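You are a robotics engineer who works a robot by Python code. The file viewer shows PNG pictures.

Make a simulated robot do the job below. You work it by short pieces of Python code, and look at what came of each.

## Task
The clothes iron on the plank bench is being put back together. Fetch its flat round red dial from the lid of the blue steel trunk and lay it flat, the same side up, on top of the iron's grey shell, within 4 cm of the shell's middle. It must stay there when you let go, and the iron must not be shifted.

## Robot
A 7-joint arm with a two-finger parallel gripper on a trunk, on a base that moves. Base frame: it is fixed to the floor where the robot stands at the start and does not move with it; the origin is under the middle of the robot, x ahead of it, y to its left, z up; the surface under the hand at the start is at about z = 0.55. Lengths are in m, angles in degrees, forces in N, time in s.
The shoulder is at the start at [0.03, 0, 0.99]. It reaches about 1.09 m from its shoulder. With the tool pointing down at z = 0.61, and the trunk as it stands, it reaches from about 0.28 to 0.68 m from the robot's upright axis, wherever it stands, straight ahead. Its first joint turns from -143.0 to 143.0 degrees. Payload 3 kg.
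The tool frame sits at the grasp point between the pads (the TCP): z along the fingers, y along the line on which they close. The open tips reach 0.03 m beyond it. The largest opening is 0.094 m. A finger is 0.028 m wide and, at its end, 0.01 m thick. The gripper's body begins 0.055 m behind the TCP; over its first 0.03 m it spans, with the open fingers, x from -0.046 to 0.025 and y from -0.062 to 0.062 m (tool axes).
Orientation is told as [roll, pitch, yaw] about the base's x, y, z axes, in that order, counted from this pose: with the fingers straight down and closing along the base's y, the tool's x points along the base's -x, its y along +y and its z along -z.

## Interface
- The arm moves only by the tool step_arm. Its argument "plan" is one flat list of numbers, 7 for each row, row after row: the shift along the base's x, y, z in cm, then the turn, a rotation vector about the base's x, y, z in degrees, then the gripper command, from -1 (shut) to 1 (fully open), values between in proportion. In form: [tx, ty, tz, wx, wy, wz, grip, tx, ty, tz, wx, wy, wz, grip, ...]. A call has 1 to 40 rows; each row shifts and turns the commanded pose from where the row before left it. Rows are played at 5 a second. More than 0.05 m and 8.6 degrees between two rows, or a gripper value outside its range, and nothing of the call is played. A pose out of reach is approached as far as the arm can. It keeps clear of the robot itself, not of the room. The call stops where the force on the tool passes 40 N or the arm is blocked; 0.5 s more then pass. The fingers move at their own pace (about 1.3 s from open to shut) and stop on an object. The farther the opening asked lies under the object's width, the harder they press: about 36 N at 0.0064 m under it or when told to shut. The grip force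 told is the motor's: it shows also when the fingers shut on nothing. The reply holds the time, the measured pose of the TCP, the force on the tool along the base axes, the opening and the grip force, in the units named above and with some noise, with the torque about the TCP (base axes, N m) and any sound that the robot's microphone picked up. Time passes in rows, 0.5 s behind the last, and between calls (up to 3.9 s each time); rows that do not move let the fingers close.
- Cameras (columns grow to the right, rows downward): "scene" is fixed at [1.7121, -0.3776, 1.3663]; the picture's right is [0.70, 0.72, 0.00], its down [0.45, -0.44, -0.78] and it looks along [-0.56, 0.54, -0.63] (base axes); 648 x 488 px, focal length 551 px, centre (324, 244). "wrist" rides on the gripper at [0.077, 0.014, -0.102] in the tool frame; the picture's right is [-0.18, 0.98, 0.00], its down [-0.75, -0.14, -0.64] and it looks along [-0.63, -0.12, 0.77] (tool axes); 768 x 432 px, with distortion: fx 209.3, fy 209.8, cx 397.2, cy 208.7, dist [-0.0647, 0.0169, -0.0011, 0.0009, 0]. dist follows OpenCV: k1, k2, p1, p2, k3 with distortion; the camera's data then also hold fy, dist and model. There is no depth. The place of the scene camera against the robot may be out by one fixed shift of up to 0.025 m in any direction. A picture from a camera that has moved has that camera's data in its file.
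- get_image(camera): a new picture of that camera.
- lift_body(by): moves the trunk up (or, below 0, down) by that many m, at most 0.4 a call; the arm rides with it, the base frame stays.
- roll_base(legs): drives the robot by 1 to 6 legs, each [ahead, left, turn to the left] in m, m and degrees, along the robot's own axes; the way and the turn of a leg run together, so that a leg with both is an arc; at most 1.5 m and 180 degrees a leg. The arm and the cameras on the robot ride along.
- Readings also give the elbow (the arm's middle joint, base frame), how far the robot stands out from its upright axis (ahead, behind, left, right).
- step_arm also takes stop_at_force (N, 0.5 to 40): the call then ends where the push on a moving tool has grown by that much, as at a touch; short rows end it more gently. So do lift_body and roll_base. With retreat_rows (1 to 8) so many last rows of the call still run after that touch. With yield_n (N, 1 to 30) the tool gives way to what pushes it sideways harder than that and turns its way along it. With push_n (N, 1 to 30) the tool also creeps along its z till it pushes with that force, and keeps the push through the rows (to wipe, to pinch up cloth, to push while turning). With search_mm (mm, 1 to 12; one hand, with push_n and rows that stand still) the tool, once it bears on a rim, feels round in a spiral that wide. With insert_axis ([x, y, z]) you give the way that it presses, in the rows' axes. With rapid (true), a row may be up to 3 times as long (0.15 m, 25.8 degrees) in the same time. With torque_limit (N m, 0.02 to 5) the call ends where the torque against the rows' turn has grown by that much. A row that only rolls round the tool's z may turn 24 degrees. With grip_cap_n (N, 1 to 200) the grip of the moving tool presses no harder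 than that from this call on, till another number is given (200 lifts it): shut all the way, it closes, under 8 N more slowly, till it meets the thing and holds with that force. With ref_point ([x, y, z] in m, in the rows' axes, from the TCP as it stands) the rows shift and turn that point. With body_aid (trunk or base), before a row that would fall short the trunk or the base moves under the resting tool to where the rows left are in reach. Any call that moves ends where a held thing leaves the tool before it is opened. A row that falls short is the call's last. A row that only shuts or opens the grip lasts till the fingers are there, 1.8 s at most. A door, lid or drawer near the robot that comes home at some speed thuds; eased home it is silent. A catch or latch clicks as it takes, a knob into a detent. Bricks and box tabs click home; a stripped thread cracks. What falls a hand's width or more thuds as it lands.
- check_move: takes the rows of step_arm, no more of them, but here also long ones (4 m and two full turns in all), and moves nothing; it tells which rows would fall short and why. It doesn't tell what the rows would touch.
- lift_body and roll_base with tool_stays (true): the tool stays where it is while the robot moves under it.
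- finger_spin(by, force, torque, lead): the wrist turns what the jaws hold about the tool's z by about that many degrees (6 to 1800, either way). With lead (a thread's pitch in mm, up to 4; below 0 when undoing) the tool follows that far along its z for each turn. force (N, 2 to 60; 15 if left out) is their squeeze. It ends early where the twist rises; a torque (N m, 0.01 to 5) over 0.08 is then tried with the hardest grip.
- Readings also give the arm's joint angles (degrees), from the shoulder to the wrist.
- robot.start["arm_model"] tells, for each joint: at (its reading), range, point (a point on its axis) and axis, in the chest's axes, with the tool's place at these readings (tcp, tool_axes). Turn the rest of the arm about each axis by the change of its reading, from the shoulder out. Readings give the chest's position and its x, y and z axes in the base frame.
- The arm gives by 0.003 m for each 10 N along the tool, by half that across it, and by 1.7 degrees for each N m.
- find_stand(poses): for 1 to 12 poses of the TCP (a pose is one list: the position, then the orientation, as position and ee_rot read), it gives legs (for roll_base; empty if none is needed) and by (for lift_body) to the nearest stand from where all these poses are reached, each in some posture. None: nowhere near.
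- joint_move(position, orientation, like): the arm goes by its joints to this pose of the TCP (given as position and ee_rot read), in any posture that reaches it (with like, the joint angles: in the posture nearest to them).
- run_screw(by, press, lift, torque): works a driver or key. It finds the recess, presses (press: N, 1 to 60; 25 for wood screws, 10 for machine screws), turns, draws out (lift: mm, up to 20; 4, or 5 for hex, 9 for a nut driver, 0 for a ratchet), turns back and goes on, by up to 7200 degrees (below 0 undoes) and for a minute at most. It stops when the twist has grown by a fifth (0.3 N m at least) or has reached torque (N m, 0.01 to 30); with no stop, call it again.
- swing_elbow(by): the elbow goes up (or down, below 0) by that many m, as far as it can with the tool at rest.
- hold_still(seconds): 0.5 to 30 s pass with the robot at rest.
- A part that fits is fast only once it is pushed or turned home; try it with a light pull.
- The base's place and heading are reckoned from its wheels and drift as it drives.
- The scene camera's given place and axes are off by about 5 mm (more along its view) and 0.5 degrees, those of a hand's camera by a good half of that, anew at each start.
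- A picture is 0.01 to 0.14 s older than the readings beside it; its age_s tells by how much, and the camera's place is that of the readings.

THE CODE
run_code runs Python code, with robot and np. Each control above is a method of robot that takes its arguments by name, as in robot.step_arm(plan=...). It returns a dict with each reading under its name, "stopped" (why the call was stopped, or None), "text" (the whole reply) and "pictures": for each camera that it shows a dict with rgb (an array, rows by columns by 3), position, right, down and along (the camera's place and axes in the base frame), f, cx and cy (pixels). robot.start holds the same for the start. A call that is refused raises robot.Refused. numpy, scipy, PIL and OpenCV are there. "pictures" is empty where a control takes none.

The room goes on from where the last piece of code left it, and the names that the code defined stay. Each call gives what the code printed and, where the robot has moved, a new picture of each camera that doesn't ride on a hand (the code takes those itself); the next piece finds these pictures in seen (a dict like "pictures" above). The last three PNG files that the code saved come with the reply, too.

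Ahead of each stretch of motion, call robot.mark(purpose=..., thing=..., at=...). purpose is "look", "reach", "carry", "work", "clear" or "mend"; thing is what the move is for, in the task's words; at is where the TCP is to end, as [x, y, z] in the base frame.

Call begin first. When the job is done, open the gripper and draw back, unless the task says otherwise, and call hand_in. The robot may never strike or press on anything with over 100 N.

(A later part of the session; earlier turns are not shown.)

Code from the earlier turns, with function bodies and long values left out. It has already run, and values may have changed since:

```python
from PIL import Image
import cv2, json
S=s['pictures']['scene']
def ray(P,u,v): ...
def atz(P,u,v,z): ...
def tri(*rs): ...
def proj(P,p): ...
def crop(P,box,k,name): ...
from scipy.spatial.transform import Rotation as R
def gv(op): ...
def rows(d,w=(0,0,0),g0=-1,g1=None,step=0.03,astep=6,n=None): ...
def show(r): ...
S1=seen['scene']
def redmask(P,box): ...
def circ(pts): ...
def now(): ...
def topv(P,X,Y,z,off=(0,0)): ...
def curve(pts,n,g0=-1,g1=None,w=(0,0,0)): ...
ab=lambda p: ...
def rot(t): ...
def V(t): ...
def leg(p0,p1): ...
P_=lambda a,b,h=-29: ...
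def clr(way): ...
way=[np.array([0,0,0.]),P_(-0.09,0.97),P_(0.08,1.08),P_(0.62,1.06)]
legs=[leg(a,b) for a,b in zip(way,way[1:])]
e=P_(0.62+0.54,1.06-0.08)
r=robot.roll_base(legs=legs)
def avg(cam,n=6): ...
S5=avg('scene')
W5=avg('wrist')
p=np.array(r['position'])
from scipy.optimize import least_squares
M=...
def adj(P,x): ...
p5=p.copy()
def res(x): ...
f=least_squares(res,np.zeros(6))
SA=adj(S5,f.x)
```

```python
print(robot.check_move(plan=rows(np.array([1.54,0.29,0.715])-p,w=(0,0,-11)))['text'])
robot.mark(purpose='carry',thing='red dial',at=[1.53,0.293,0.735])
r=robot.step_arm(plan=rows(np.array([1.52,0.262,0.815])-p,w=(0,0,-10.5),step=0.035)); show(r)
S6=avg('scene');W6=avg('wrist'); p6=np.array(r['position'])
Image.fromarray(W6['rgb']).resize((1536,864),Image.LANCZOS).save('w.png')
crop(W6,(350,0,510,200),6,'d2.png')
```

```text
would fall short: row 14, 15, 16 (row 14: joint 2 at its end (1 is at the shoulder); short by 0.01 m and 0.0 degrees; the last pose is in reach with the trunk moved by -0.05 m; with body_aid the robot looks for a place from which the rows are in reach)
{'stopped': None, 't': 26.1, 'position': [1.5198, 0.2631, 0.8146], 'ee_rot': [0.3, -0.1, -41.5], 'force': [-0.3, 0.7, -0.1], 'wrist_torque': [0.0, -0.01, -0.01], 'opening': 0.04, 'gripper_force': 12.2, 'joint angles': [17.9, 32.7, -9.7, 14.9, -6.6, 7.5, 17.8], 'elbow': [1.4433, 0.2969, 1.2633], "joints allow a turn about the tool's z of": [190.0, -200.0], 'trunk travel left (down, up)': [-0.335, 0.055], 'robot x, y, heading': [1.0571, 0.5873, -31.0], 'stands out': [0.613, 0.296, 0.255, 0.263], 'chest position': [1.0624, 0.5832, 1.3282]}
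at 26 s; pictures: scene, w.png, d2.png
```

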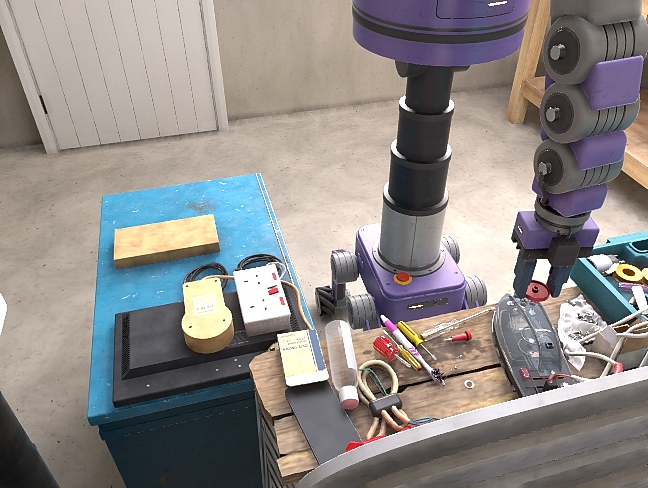

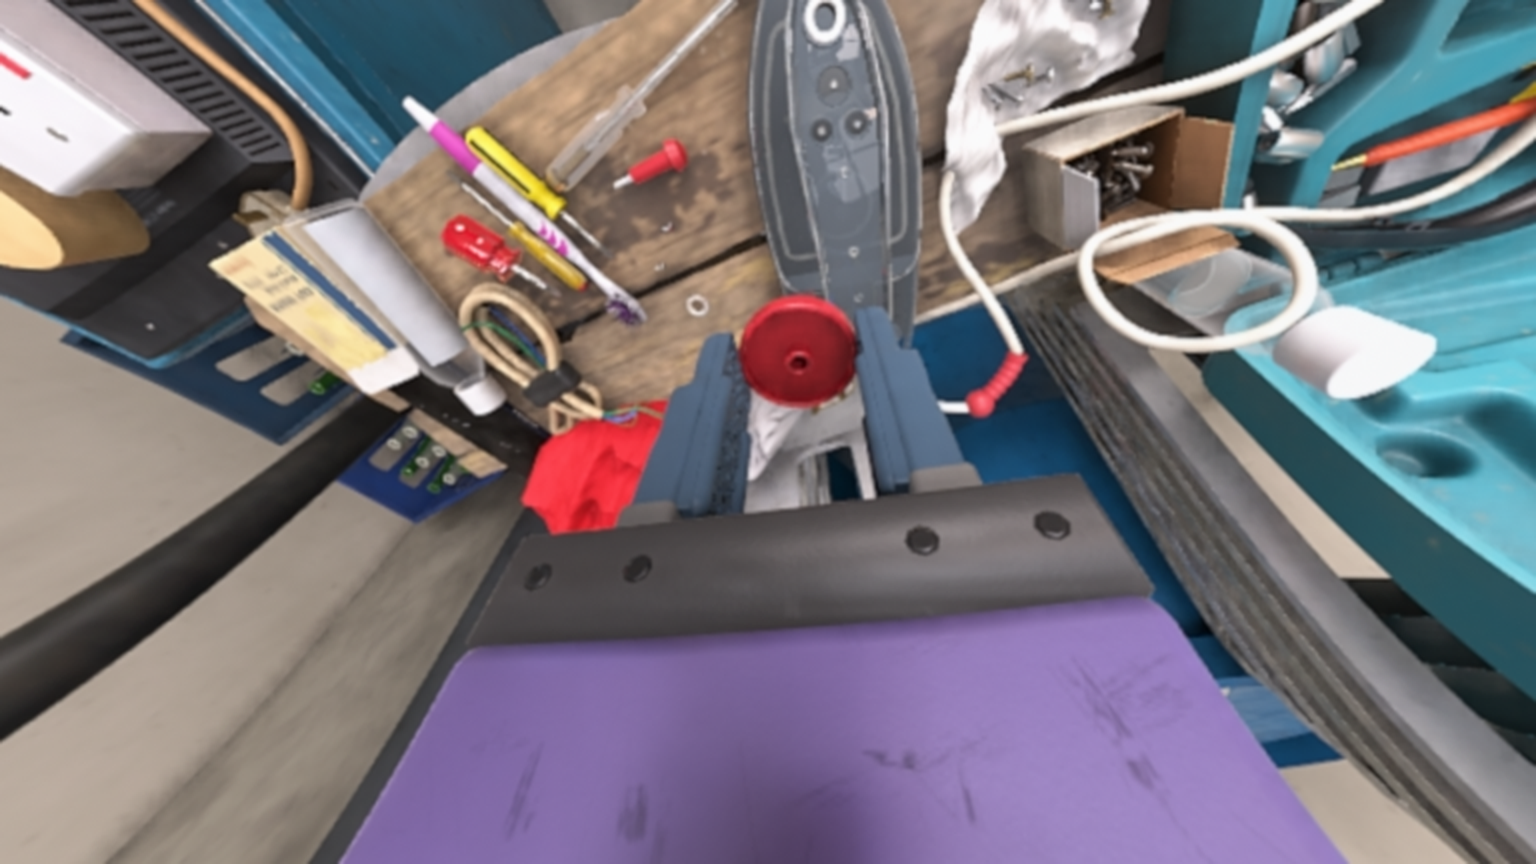

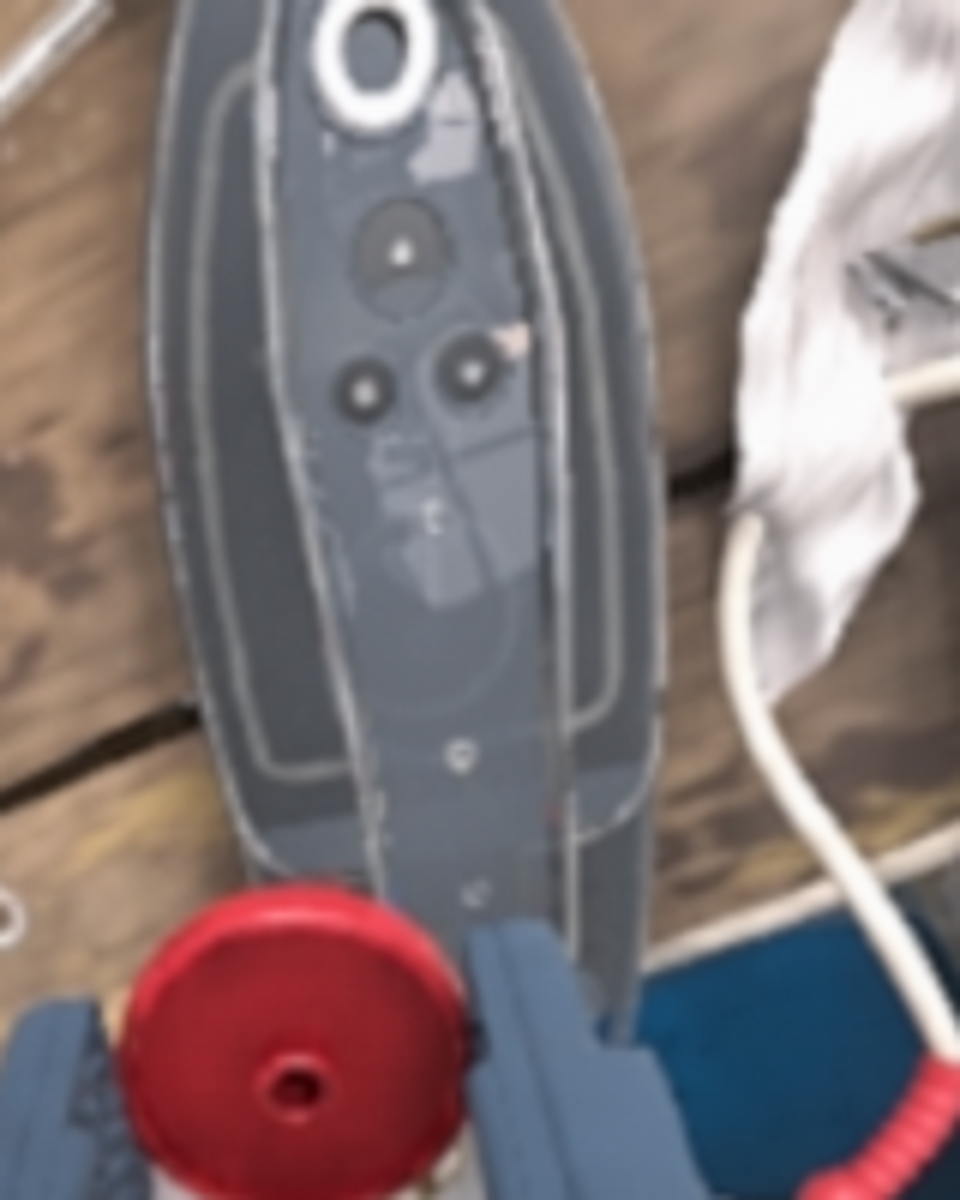

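```python
crop(S6,(500,250,590,330),10,'d3.png')
T={'washer':((469.4,384.4),(381,112.5),(348.5,152.7)),'redknob':((468,335.5),(389.5,61.5),(338,77.5)),'post':((519.7,292.5),(443.7,36),(412.5,8)),'r0':((524,299.8),(442.6,52.6),(416.8,42.5)),'r1':((523.8,303.2),(437.6,63.4),(410.8,65.3)),'r2':((532.8,302.8),(447,63.6),(428.5,62)),'m1':((540.3,322.3),(441.6,75.2),(422.3,86.2)),'m2':(None,(439.5,97.3),(426.7,126)),'m3':(None,(438,110.8),(429.4,148.6))}
for k,(a,b,c) in T.items():
    print(k,tri(ray(W5,*b),ray(W6,*c)), tri(ray(SA,*a),ray(W6,*c)) if a else '')
for k in('m1','m2','m3'):
    print(k,[ (z,np.round(proj(SA,atz(W6,*T[k][2],z)),1)) for z in (0.66,0.68,0.69,0.70,0.71)])
print(proj(SA,p6+[0,0,-0.027]))
# rails
from scipy.interpolate import interp1d
def dense(pts,n=400):
    pts=np.array(pts,float); t=np.r_[0,np.cumsum(np.linalg.norm(np.diff(pts,axis=0),axis=1))]
    return interp1d(t,pts,axis=0,kind='quadratic')(np.linspace(0,t[-1],n))
Ls=dense(np.array([(270,145),(330,215),(395,300),(450,400),(500,490),(530,570),(545,660),(540,760),(530,820)])/9+[480,280])
Rs=dense(np.array([(430,135),(500,165),(560,235),(610,335),(660,430),(700,520),(725,610),(735,700),(730,800)])/9+[480,280])
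Lw=dense(np.array([(265,100),(270,250),(278,380),(300,500),(330,630),(358,760),(382,890)])/6+[350,0],14)
Rw=dense(np.array([(505,100),(538,250),(555,380),(560,500),(563,630),(570,760),(573,930)])/6+[350,0],14)
mid=np.array([1.518,0.304]); ax=np.array([np.cos(np.radians(-41.3)),np.sin(np.radians(-41.3))]); lat=np.array([-ax[1],ax[0]])
loc=lambda q:np.r_[(q[:2]-mid)@ax,(q[:2]-mid)@lat,q[2]]
for nm,cw,cs in(('L',Lw,Ls),('R',Rw,Rs)):
    for uv in cw:
        zs=np.arange(0.66,0.74,0.0005); ds=[np.linalg.norm(cs-proj(SA,atz(W6,*uv,z)),axis=1).min() for z in zs]
        z=zs[np.argmin(ds)]; q=atz(W6,*uv,z); print(nm,loc(q),round(min(ds),2),(proj(W5,q)-[390,0])*7)
```

```text
washer (array([1.4979, 0.1714, 0.6172]), [0.0003832414352766106, 0.0003832414352770062]) (array([1.4985, 0.1712, 0.6168]), [0.00021718581139563178, 0.00021718581139576793])
redknob (array([1.4379, 0.254 , 0.6273]), [0.0005097112841694393, 0.000509711284169663]) (array([1.4383, 0.2529, 0.6239]), [0.0003469273097010478, 0.0003469273097011185])
post (array([1.4689, 0.3502, 0.6823]), [3.3735379466261557e-06, 3.3735379463960016e-06]) (array([1.4689, 0.3498, 0.686 ]), [1.4923950264367961e-05, 1.4923950264549655e-05])
r0 (array([1.4865, 0.3351, 0.6856]), [0.00041466970313838443, 0.00041466970313875777]) (array([1.4859, 0.3343, 0.6904]), [0.0005904918459580126, 0.0005904918459579194])
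r1 (array([1.4925, 0.3189, 0.6947]), [0.00046814154957502746, 0.0004681415495747813]) (array([1.4923, 0.3186, 0.6978]), [0.0002314352678535601, 0.0002314352678533808])
r2 (array([1.5022, 0.3303, 0.701 ]), [0.0004885723872555718, 0.0004885723872551352]) (array([1.5027, 0.33  , 0.6983]), [0.000287558574370955, 0.0002875585743707065])
m1 (array([1.5093, 0.3133, 0.7071]), [0.0005633032475525993, 0.0005633032475528759]) (array([1.522 , 0.3143, 0.6786]), [0.007285274270479366, 0.007285274270479227])
m2 (array([1.5345, 0.2906, 0.7126]), [0.0006233507960545783, 0.0006233507960548095]) 
m3 (array([1.5518, 0.2754, 0.7132]), [0.0009166569017739561, 0.0009166569017745147]) 
m1 [(0.66, array([530.1, 329.2])), (0.68, array([531.3, 319.6])), (0.69, array([531.9, 314.7])), (0.7, array([532.5, 309.8])), (0.71, array([533.1, 304.8]))]
m2 [(0.66, array([539.2, 349. ])), (0.68, array([539.8, 337.7])), (0.69, array([540.1, 331.9])), (0.7, array([540.4, 326.1])), (0.71, array([540.7, 320.3]))]
m3 [(0.66, array([546. , 363.2])), (0.68, array([546.1, 350.6])), (0.69, array([546.2, 344.2])), (0.7, array([546.2, 337.8])), (0.71, array([546.3, 331.3]))]
[534.8023 288.488 ]
L [-0.0651 -0.0136  0.6785] 0.08 [305.4167 264.4307]
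L [-0.0581 -0.0147  0.6825] 0.04 [300.5582 300.31  ]
L [-0.051  -0.0158  0.686 ] 0.09 [295.5011 336.3815]
L [-0.0439 -0.0168  0.69  ] 0.05 [290.812  372.8375]
L [-0.0365 -0.0177  0.6935] 0.07 [286.2439 409.5609]
L [-0.029  -0.0181  0.6965] 0.08 [283.7098 446.8398]
L [-0.0212 -0.0178  0.6985] 0.08 [283.0233 484.8479]
L [-0.0131 -0.0173  0.7005] 0.04 [283.3161 523.3771]
L [-0.0046 -0.0166  0.702 ] 0.03 [283.9203 562.5627]
L [ 0.0044 -0.0159  0.7025] 0.05 [283.7334 602.8105]
L [ 0.014  -0.0153  0.7025] 0.01 [282.8523 644.1991]
L [ 0.0242 -0.0148  0.7025] 0.09 [281.4528 686.6228]
L [ 0.0345 -0.0144  0.7035] 0.1 [280.052  729.4998]
L [ 0.0457 -0.0142  0.704 ] 0.1 [277.7313 773.7606]
R [-0.0585  0.0191  0.6855] 0.05 [443.1512 299.0278]
R [-0.0513  0.0199  0.69  ] 0.11 [446.3698 336.405 ]
R [-0.044   0.0207  0.6935] 0.06 [447.9634 373.7397]
R [-0.0365  0.0213  0.696 ] 0.07 [447.9303 411.2813]
R [-0.0288  0.0216  0.698 ] 0.03 [446.2856 449.2273]
R [-0.0208  0.0215  0.6995] 0.06 [442.5887 487.5557]
R [-0.0126  0.0211  0.701 ] 0.07 [437.1981 526.3354]
R [-0.004   0.0206  0.702 ] 0.05 [431.1321 565.9107]
R [0.0053 0.0203 0.702 ] 0.03 [424.6209 606.7259]
R [0.015  0.0201 0.7025] 0.11 [419.0217 648.5251]
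R [0.0254 0.0202 0.7025] 0.06 [413.7402 691.7617]
R [0.0362 0.02   0.703 ] 0.04 [407.7984 735.7615]
R [0.0478 0.0197 0.703 ] 0.03 [400.7331 781.2032]
R [0.0814 0.0257 0.662 ] 0.02 [379.9962 858.1872]
at 26 s; pictures: d3.png
```

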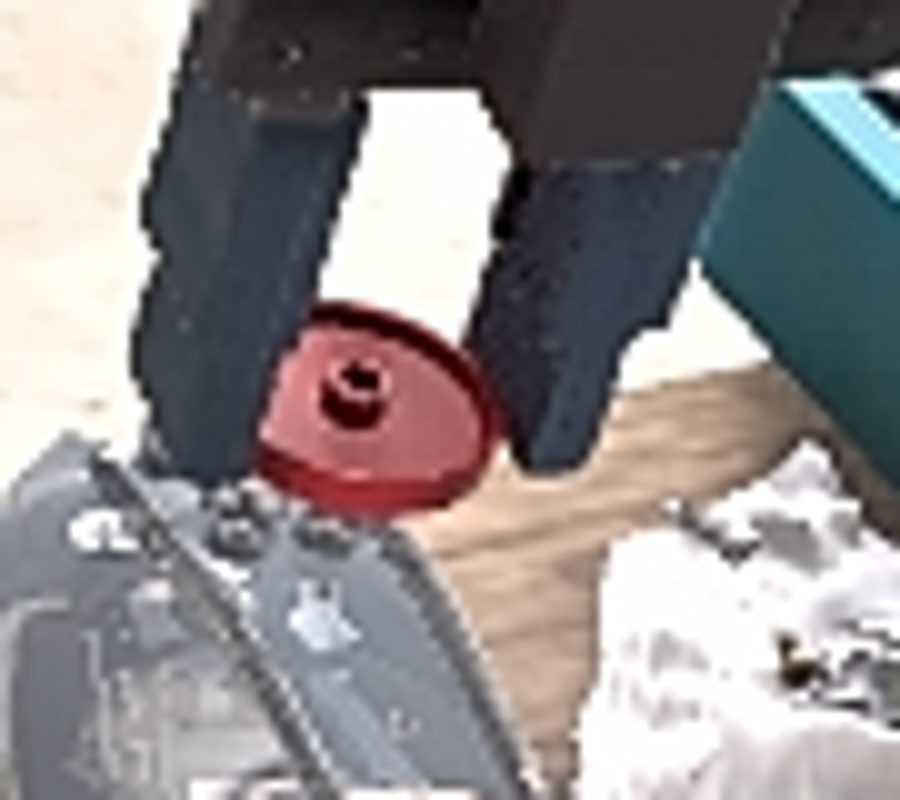

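```python
im=np.mean([S['rgb'],S1['rgb'],S5['rgb'],S5['rgb']],0)[292:356,512:566]
im=np.clip((im-70)*1.7,0,255).astype(np.uint8); Image.fromarray(im).resize((54*16,64*16),Image.BICUBIC).save('d1.png')
s_,l_=np.meshgrid(np.arange(-0.14,0.14,0.00025),np.arange(0.07,-0.07,-0.00025))
X=mid[0]+s_*ax[0]+l_*lat[0]; Y=mid[1]+s_*ax[1]+l_*lat[1]
ims=[topv(P,X,Y,z).copy() for P,z in ((W5,0.645),(W6,0.7025),(SA,0.7025))]
for i in ims:
    cv2.circle(i,(560+40,280-10),84,(255,0,0),1); cv2.drawMarker(i,(560,280),(0,255,0))
Image.fromarray(np.vstack(ims)).save('top.png')
goal=np.r_[mid+0.010*ax+0.0024*lat,0.7335]; print(goal)
print(robot.check_move(plan=rows(goal-[0,0,0.008]-p6))['text'])
```

```text
[1.5271 0.2992 0.7335]
would fall short: row 5 (row 5: joint 2 at its end (1 is at the shoulder); short by 0.009 m and 0.0 degrees; the last pose is in reach with the trunk moved by -0.05 m; with body_aid the robot looks for a place from which the rows are in reach)
at 26 s; pictures: scene, d1.png, top.png
```

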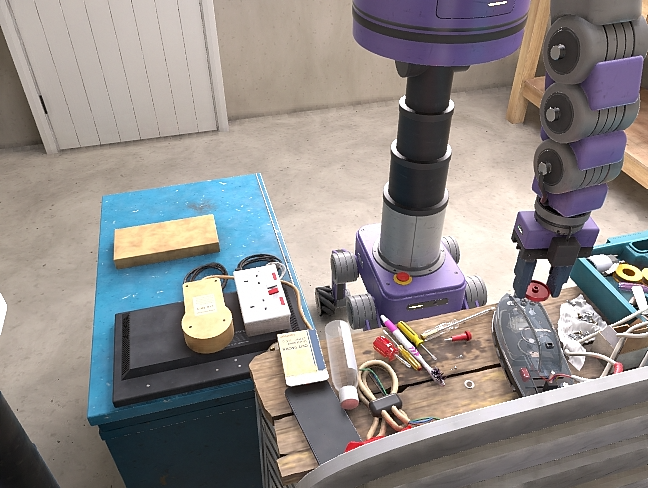

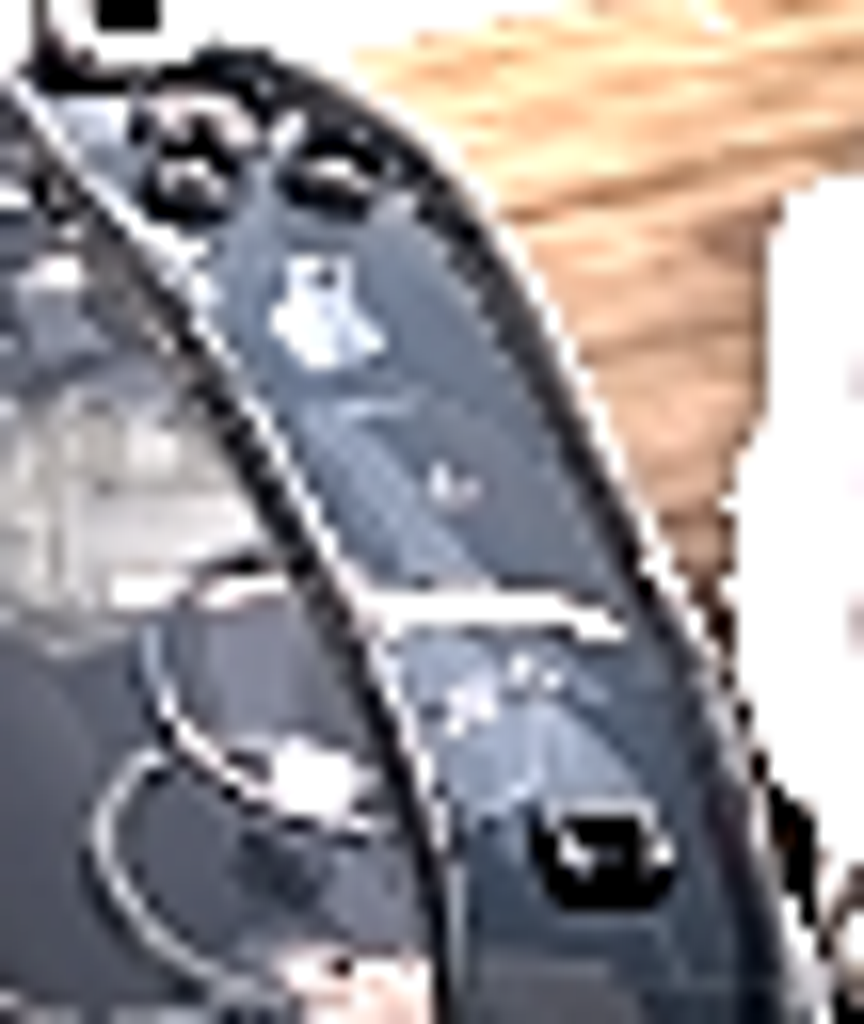

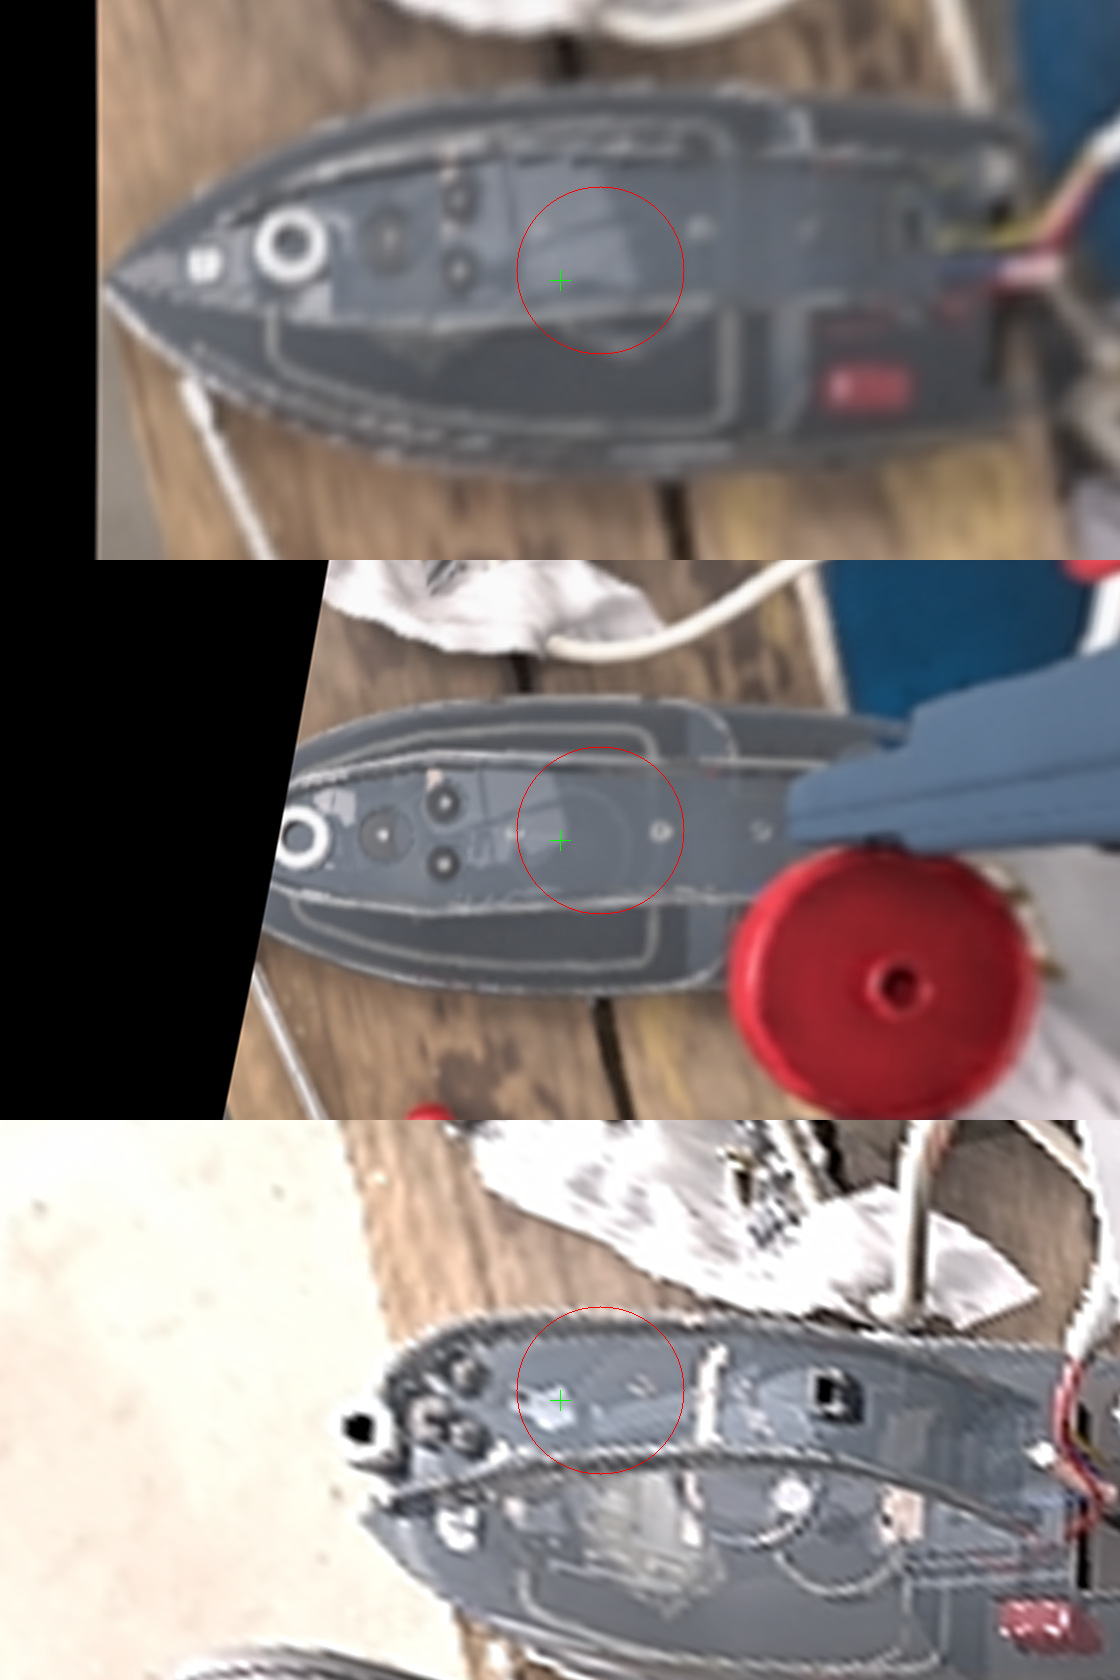

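```python
Ls=dense(np.array([(20,90),(130,200),(210,310),(290,460),(340,570),(385,680),(420,780),(448,880),(460,950)])/16+[512,292])
Rs=dense(np.array([(350,95),(450,175),(520,275),(580,400),(650,535),(700,650),(750,770),(785,890)])/16+[512,292])
for nm,cw,cs in(('L',Lw,Ls),('R',Rw,Rs)):
    for uv in cw[4:]:
        zs=np.arange(0.68,0.73,0.0002); ds=[np.linalg.norm(cs-proj(SA,atz(W6,*uv,z)),axis=1).min() for z in zs]
        print(nm,loc(atz(W6,*uv,zs[np.argmin(ds)])))
goal=np.r_[mid+0.016*ax+0.0022*lat,0.737]
robot.mark(purpose='carry',thing='red dial',at=[float(v) for v in goal])
r=robot.lift_body(by=-0.05); show(r)
p=np.array(r['position'])
print(robot.check_move(plan=rows(goal-[0,0,0.01]-p))['text'])
e=goal+[0,0,0.011]
r=robot.step_arm(plan=curve([p,[e[0],e[1],p[2]],e],5)); show(r)
S7=avg('scene');W7=avg('wrist'); p7=np.array(r['position']); print(loc(p7))
crop(W7,(310,50,490,250),6,'d2.png'); crop(S7,(490,270,590,370),10,'d3.png')
```

```text
L [-0.0368 -0.0176  0.6984]
L [-0.0295 -0.018   0.7018]
L [-0.022  -0.0177  0.7046]
L [-0.0141 -0.0172  0.7064]
L [-0.0058 -0.0166  0.7076]
L [ 0.0029 -0.0159  0.7084]
L [ 0.0123 -0.0153  0.7082]
L [ 0.0223 -0.0148  0.7078]
L [ 0.0331 -0.0144  0.7072]
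L [ 0.0449 -0.0142  0.7058]
R [-0.0288  0.0216  0.698 ]
R [-0.021   0.0214  0.7006]
R [-0.0129  0.0208  0.7028]
R [-0.0044  0.0203  0.704 ]
R [0.0047 0.0199 0.7044]
R [0.0145 0.0199 0.7042]
R [0.0246 0.0198 0.7048]
R [0.0356 0.0198 0.7044]
R [0.0476 0.0196 0.7034]
R [0.0605 0.0192 0.7024]
{'stopped': None, 't': 27.3, 'position': [1.5194, 0.2623, 0.7637], 'ee_rot': [0.1, 0.1, -41.5], 'force': [0.0, 0.1, 0.3], 'wrist_torque': [0.01, 0.03, -0.02], 'opening': 0.04, 'gripper_force': 12.1, 'joint angles': [18.0, 32.6, -9.8, 15.0, -6.5, 7.6, 17.7], 'elbow': [1.4459, 0.2933, 1.2136], 'trunk travel left (down, up)': [-0.285, 0.105], 'robot x, y, heading': [1.0571, 0.5873, -31.0], 'stands out': [0.613, 0.297, 0.255, 0.263], 'chest position': [1.0622, 0.5821, 1.2769]}
every row is in reach
{'stopped': None, 't': 28.6, 'position': [1.5328, 0.296, 0.7496], 'ee_rot': [0.1, -0.1, -41.5], 'force': [-0.6, 0.0, -0.2], 'wrist_torque': [-0.03, 0.01, -0.05], 'opening': 0.04, 'gripper_force': 12.3, 'joint angles': [13.3, 33.3, -8.9, 14.9, -8.1, 6.9, 22.3], 'elbow': [1.4617, 0.3206, 1.1999], "joints allow a turn about the tool's z of": [190.0, -210.0], 'trunk travel left (down, up)': [-0.285, 0.105], 'robot x, y, heading': [1.0571, 0.5873, -31.0], 'stands out': [0.609, 0.297, 0.255, 0.263], 'chest position': [1.0624, 0.5823, 1.2769]}
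[0.0164 0.0038 0.7496]
at 29 s; pictures: scene, d2.png, d3.png
```

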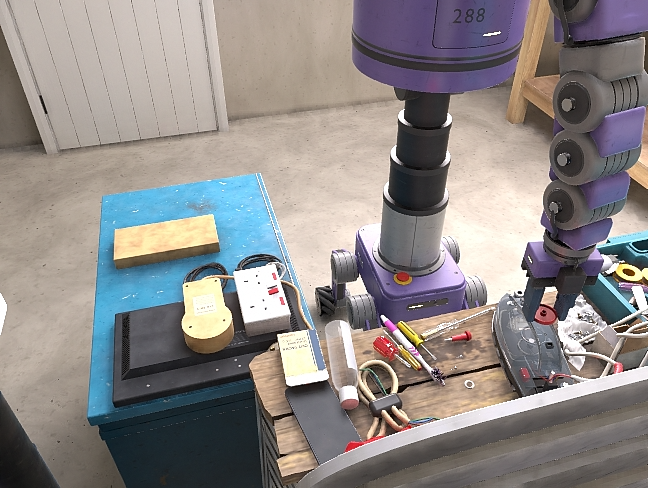

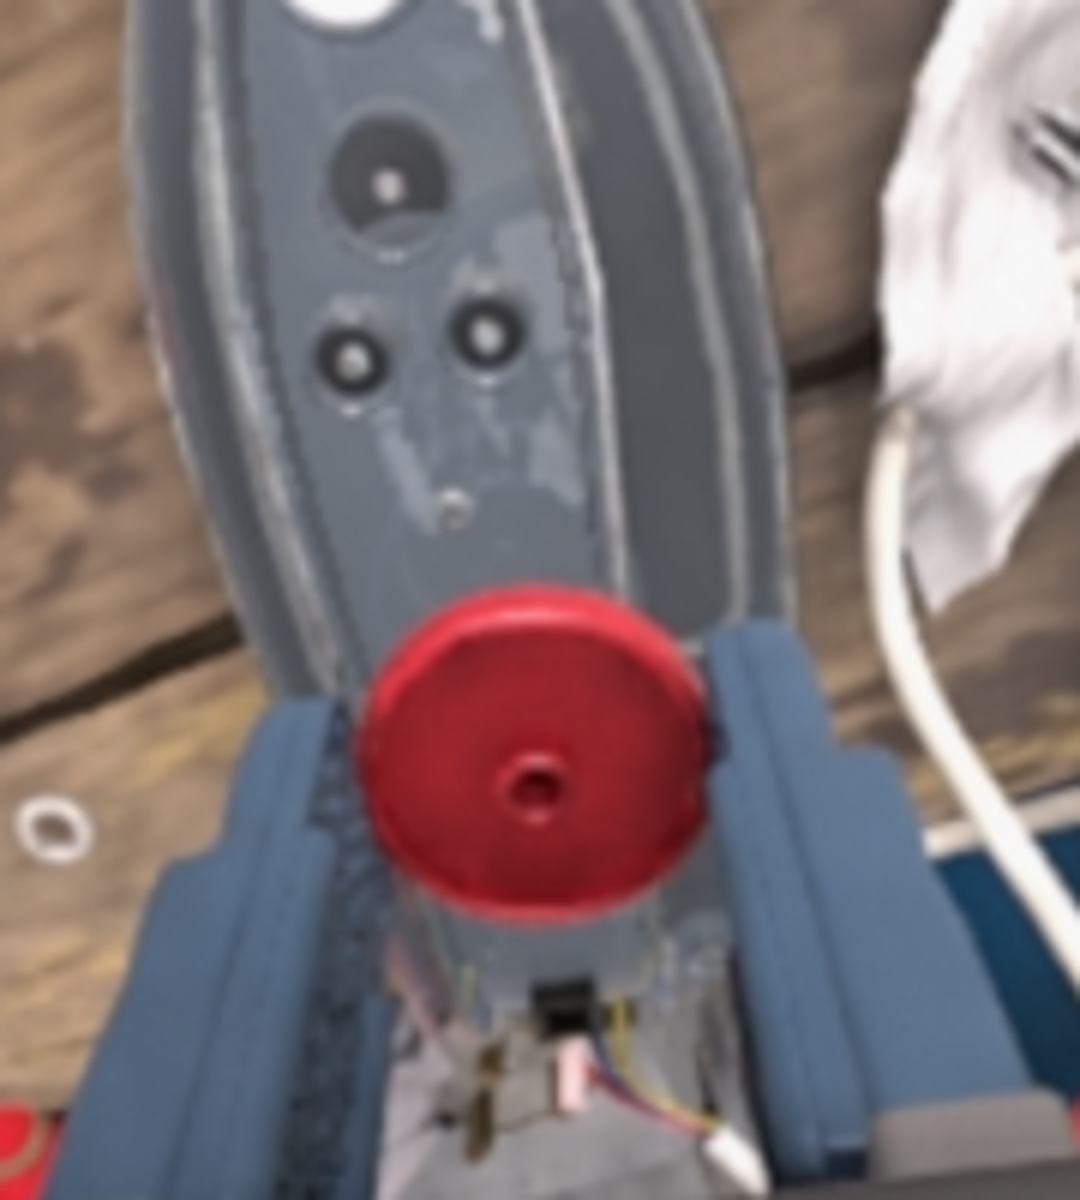

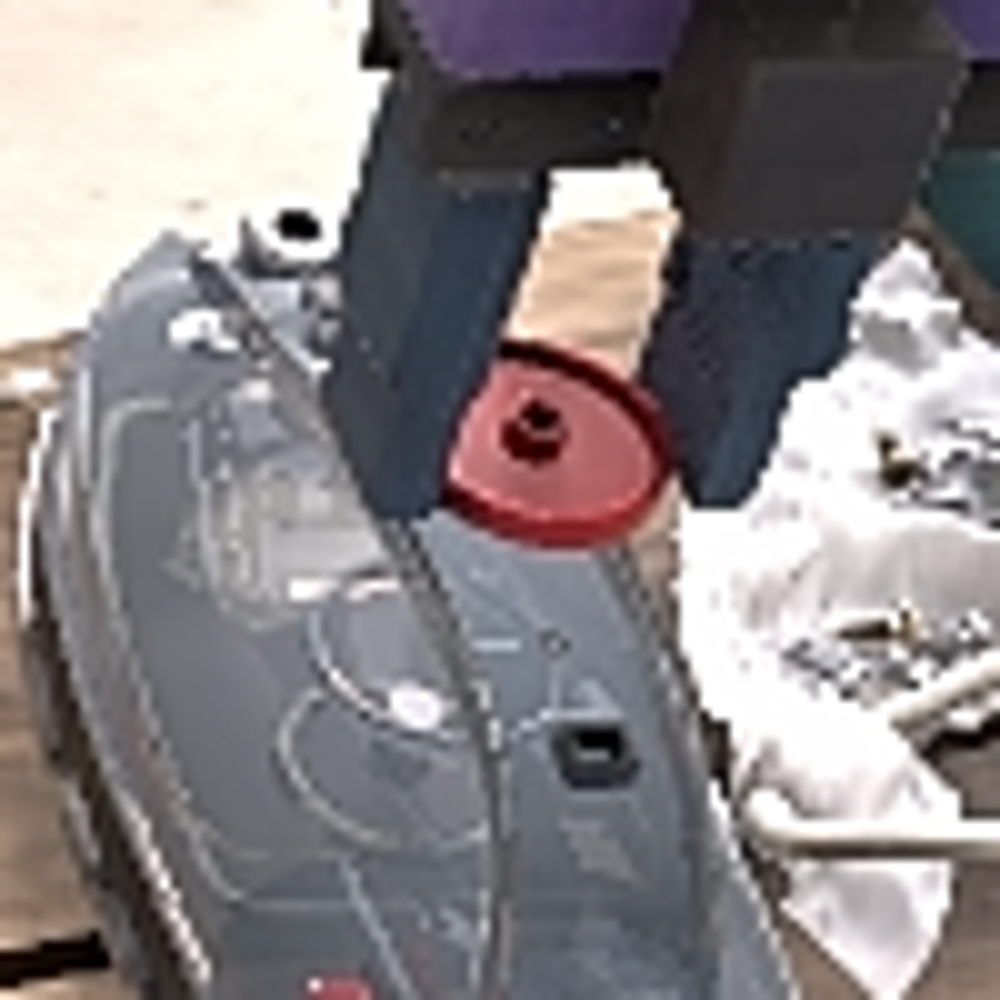

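```python
m1=tri(ray(W6,422.3,86.2),ray(W7,385.5,135)); print(m1,loc(m1[0]))
a1=loc(atz(W7,385.5,135,0.702)); dl=loc(atz(W7,399.4,181.3,p7[2]-0.021)); print(a1,dl)
print(loc(atz(W7,310+300/6,50+600/6,0.705)),loc(atz(W7,310+622/6,50+570/6,0.705)))
dlat=float(np.clip(a1[1]+0.0004-dl[1],-0.004,0.004)); print(dlat)
d=lat*dlat*100
plan=[d[0]/2,d[1]/2,-0.35,0,0,0,-1]*2+[0,0,-0.08,0,0,0,-1]*17
r=robot.step_arm(plan=[float(v) for v in plan],stop_at_force=2.0); print(r['text'])
S8=avg('scene',3);W8=avg('wrist',3); p8=np.array(r['position']); print(loc(p8))
crop(W8,(310,50,490,250),6,'d2.png'); crop(S8,(490,270,590,370),10,'d3.png')
```

```text
(array([1.5084, 0.3136, 0.7146]), [9.86689598279528e-05, 9.866895982812109e-05]) [-0.0136  0.0009  0.7146]
[-0.0092 -0.0008  0.702 ] [0.0145 0.0048 0.7286]
[-0.0029 -0.0214  0.705 ] [0.0008 0.0181 0.705 ]
-0.004
t: 29.8
position: [1.5291, 0.2912, 0.7435]
ee_rot: [0.1, 0.0, -41.5]
force: [-0.7, 0.0, -0.2]
wrist_torque: [0.02, 0.01, 0.03]
opening: 0.0403
gripper_force: 14.7
joint angles: [13.5, 33.7, -8.6, 14.5, -8.6, 7.2, 21.8]
elbow: [1.4608, 0.3177, 1.1945]
joints allow a turn about the tool's z of: [190.0, -210.0]
trunk travel left (down, up): [-0.284, 0.106]
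robot x, y, heading: [1.0571, 0.5873, -31.0]
stands out: [0.61, 0.297, 0.255, 0.263]
chest position: [1.0624, 0.5824, 1.277]
chest axes: [[0.8565, -0.5161, -0.003], [0.5161, 0.8565, -0.0003], [0.0027, -0.0013, 1.0]]
stopped in row 3: the force on the tool changed by as much as was asked; the commanded pose now lies on the row's line, as far along as the tool got
[ 0.0168 -0.0023  0.7435]
at 30 s; pictures: scene, d2.png, d3.png
```

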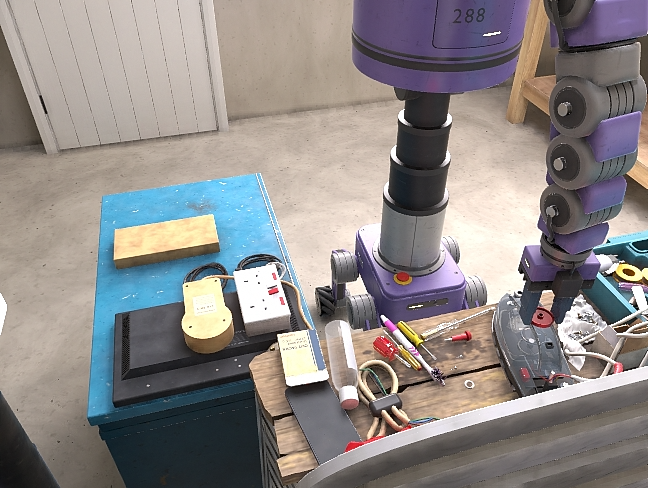

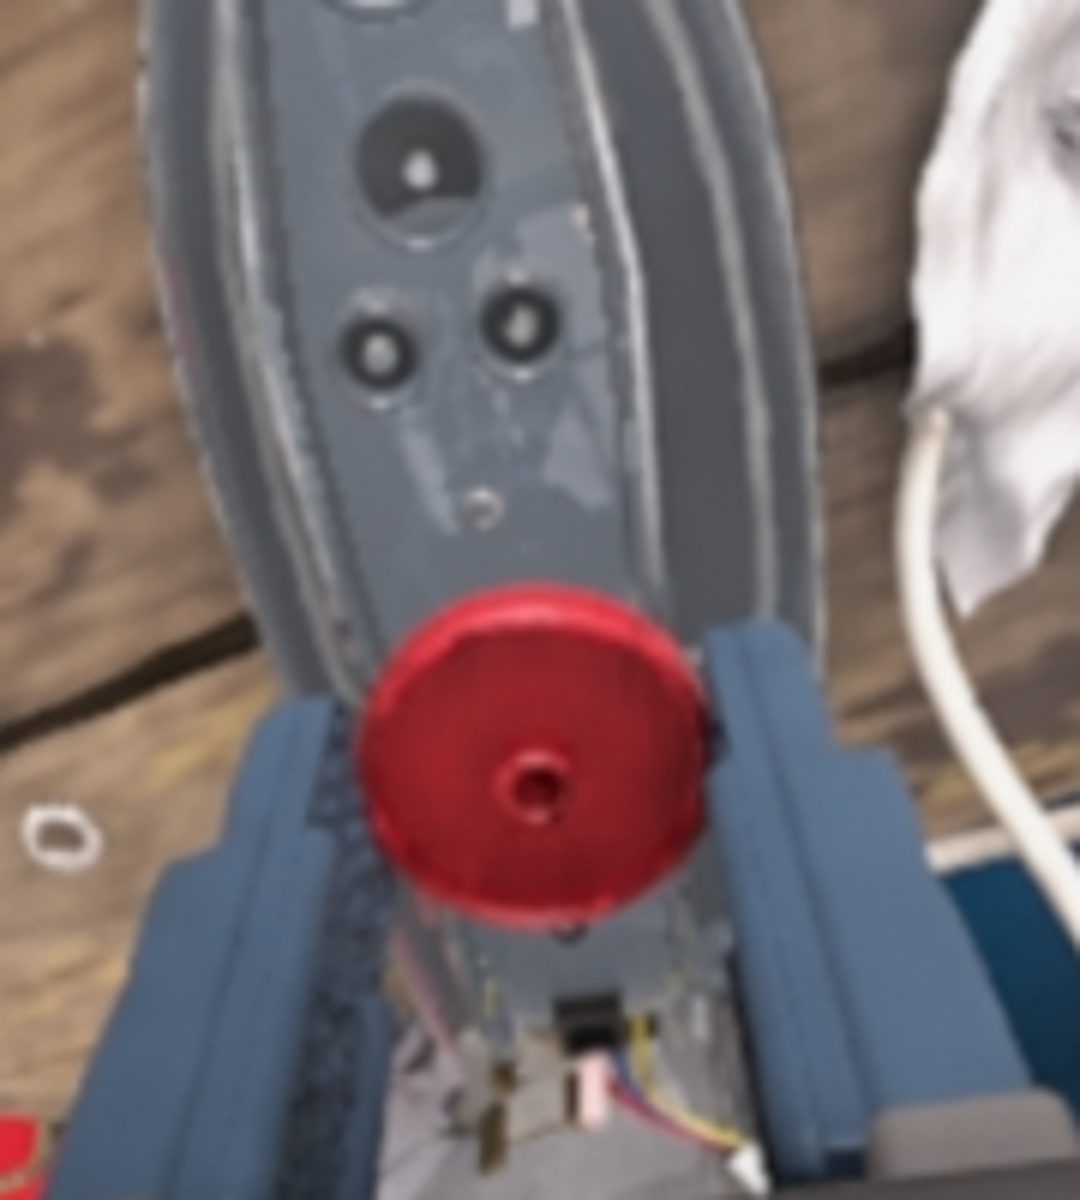

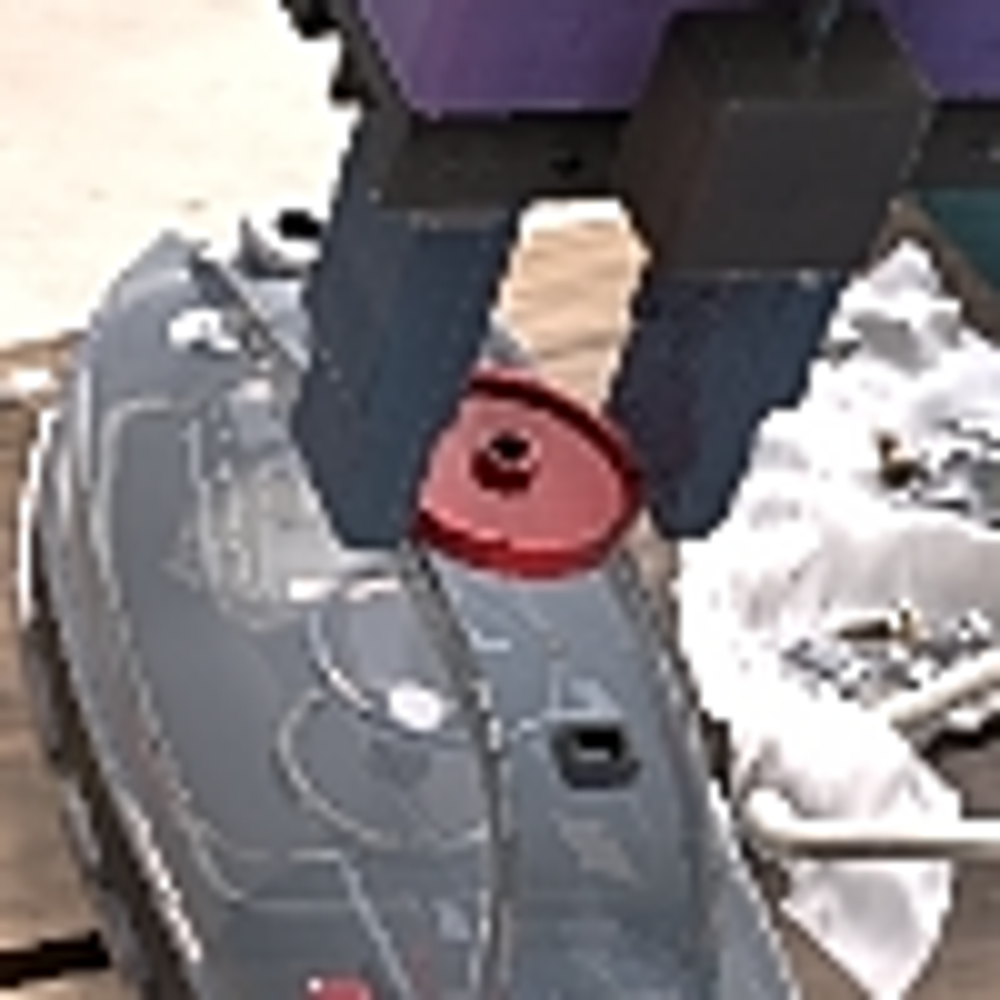

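```python
r=robot.step_arm(plan=[0,0,-0.05,0,0,0,-1]*16,stop_at_force=3.0); print(r['text'])
S8=avg('scene',3);W8=avg('wrist',3); p8=np.array(r['position']); print(loc(p8))
crop(W8,(310,50,490,250),6,'d2.png'); crop(S8,(490,270,590,370),10,'d3.png')
```

```text
t: 31.1
position: [1.5289, 0.2934, 0.7432]
ee_rot: [0.2, -0.1, -41.4]
force: [0.2, 0.6, 1.2]
wrist_torque: [0.0, -0.06, 0.0]
opening: 0.0403
gripper_force: 14.1
joint angles: [13.5, 33.7, -8.6, 14.6, -8.5, 7.1, 21.7]
elbow: [1.4608, 0.3177, 1.1945]
joints allow a turn about the tool's z of: [190.0, -210.0]
trunk travel left (down, up): [-0.284, 0.106]
robot x, y, heading: [1.0571, 0.5873, -31.0]
stands out: [0.609, 0.297, 0.255, 0.263]
chest position: [1.0623, 0.5825, 1.277]
chest axes: [[0.8565, -0.5161, -0.0029], [0.5161, 0.8566, -0.0003], [0.0026, -0.0012, 1.0]]
stopped in row 4: the force on the tool changed by as much as was asked; the commanded pose now lies on the row's line, as far along as the tool got
[ 0.0152 -0.0008  0.7432]
at 31 s; pictures: scene, d2.png, d3.png
```

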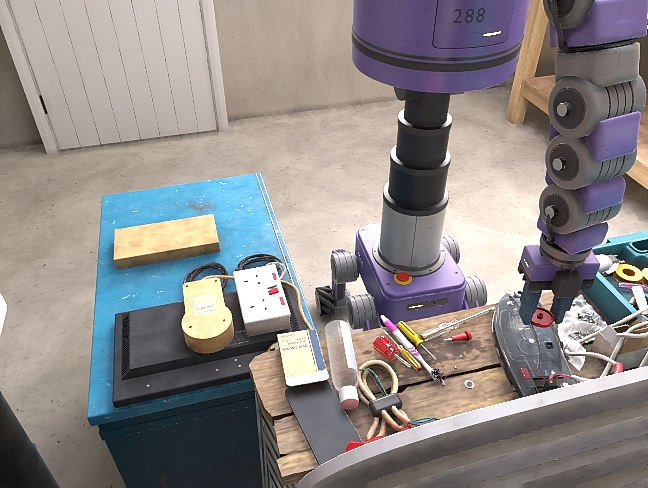

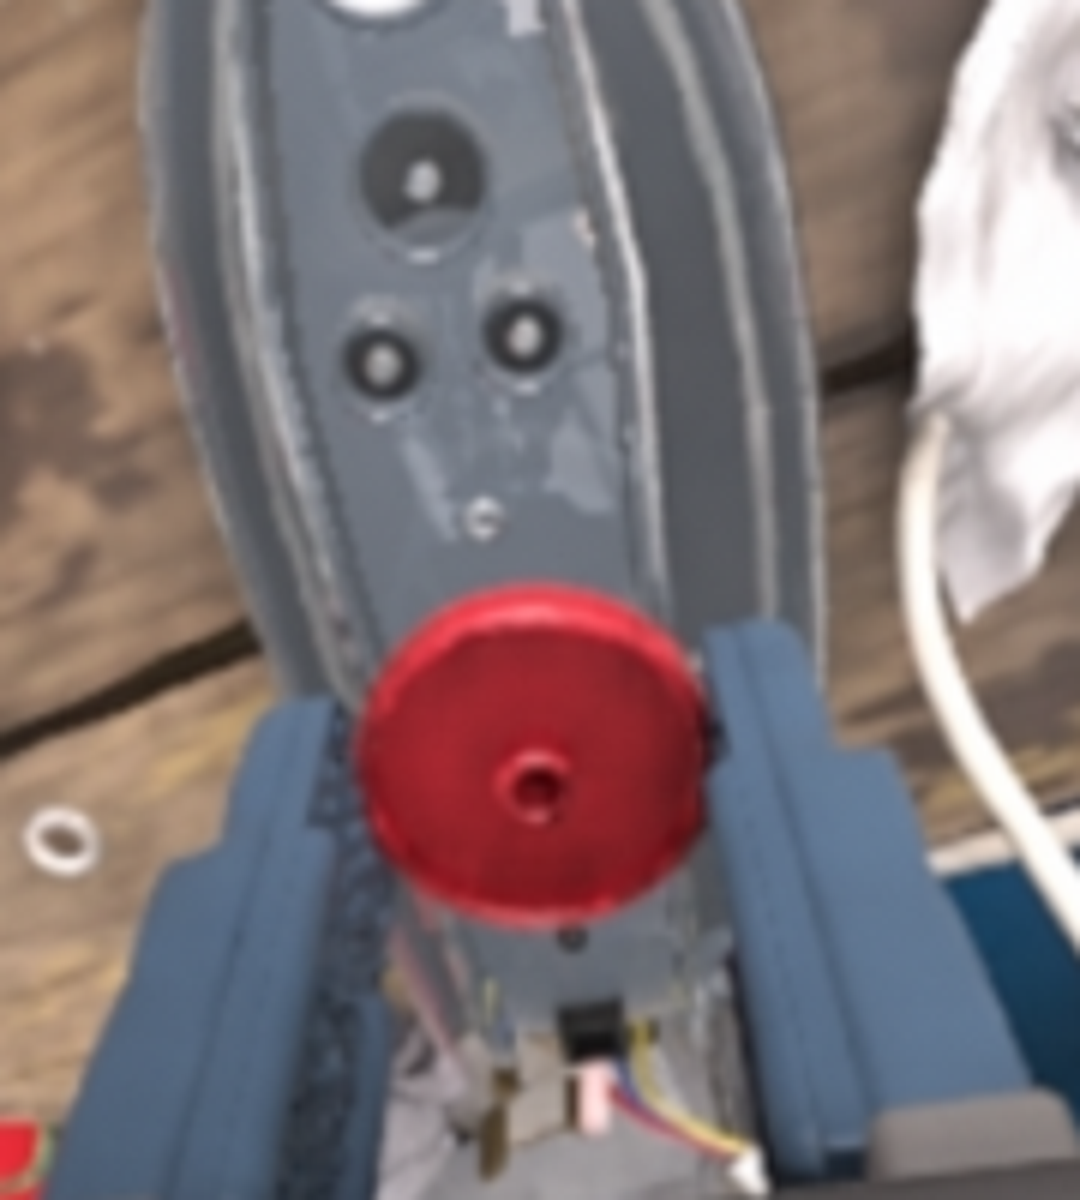

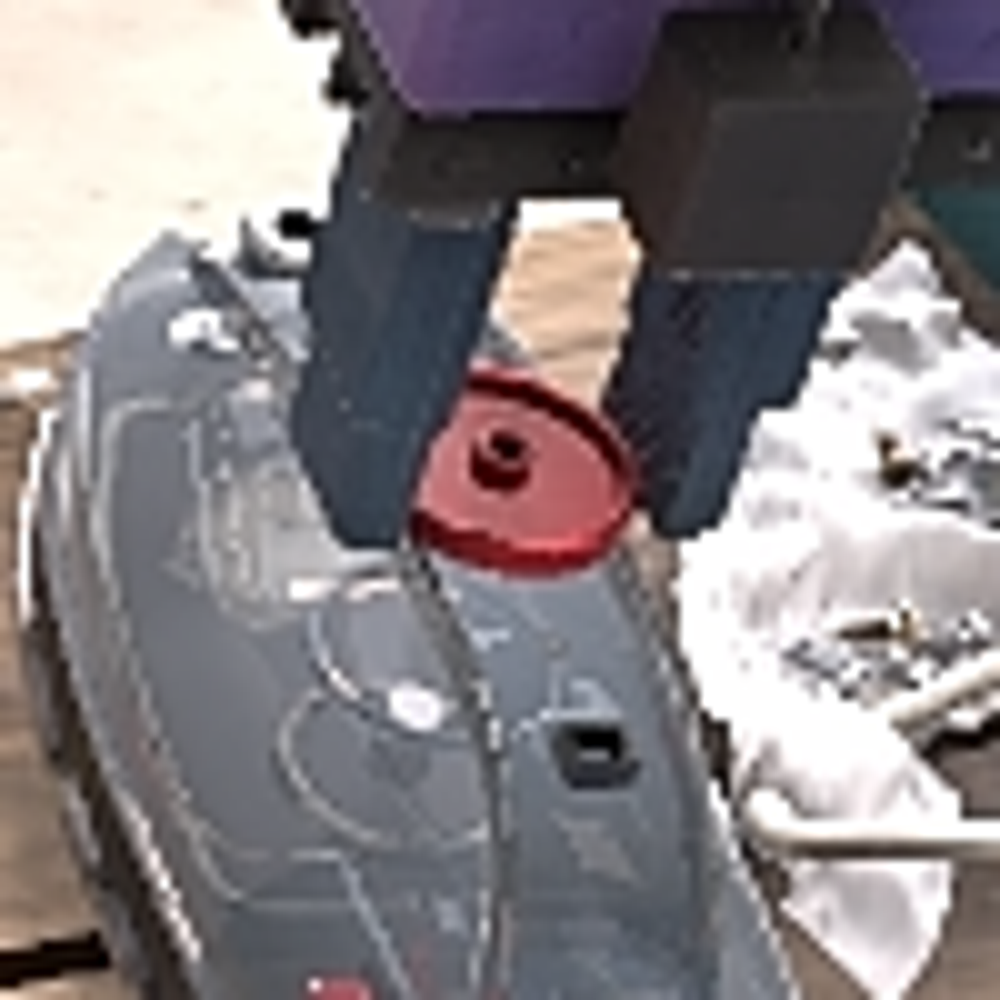

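```python
e=p8+np.r_[-0.05*ax,0.15]
robot.mark(purpose='clear',thing='red dial',at=[float(v) for v in e])
plan=[]
for op in (0.044,0.05,0.058,0.066): plan+=[0,0,0,0,0,0,gv(op)]
plan+=curve([p8,p8+[0,0,0.09],e],9,g0=gv(0.066),g1=1)
r=robot.step_arm(plan=plan); print(r['text'])
S9=avg('scene',4);W9=avg('wrist',4)
crop(W9,(330,30,470,190),7,'d2.png'); crop(S9,(480,280,590,405),9,'d3.png')
```

```text
t: 34.4
position: [1.4916, 0.3277, 0.8944]
ee_rot: [-0.2, -0.1, -41.7]
force: [-0.1, -0.8, 0.3]
wrist_torque: [0.0, 0.0, -0.01]
opening: 0.0939
gripper_force: 0.0
joint angles: [7.3, 23.7, -9.1, 24.5, 29.7, 3.8, -8.7]
elbow: [1.4659, 0.3588, 1.3508]
joints allow a turn about the tool's z of: [180.0, -200.0]
trunk travel left (down, up): [-0.284, 0.106]
robot x, y, heading: [1.0571, 0.5873, -31.0]
stands out: [0.562, 0.297, 0.255, 0.263]
chest position: [1.0613, 0.5848, 1.2765]
chest axes: [[0.8565, -0.5161, -0.0027], [0.5161, 0.8565, -0.0007], [0.0027, -0.0008, 1.0]]
at 34 s; pictures: scene, d2.png, d3.png
```

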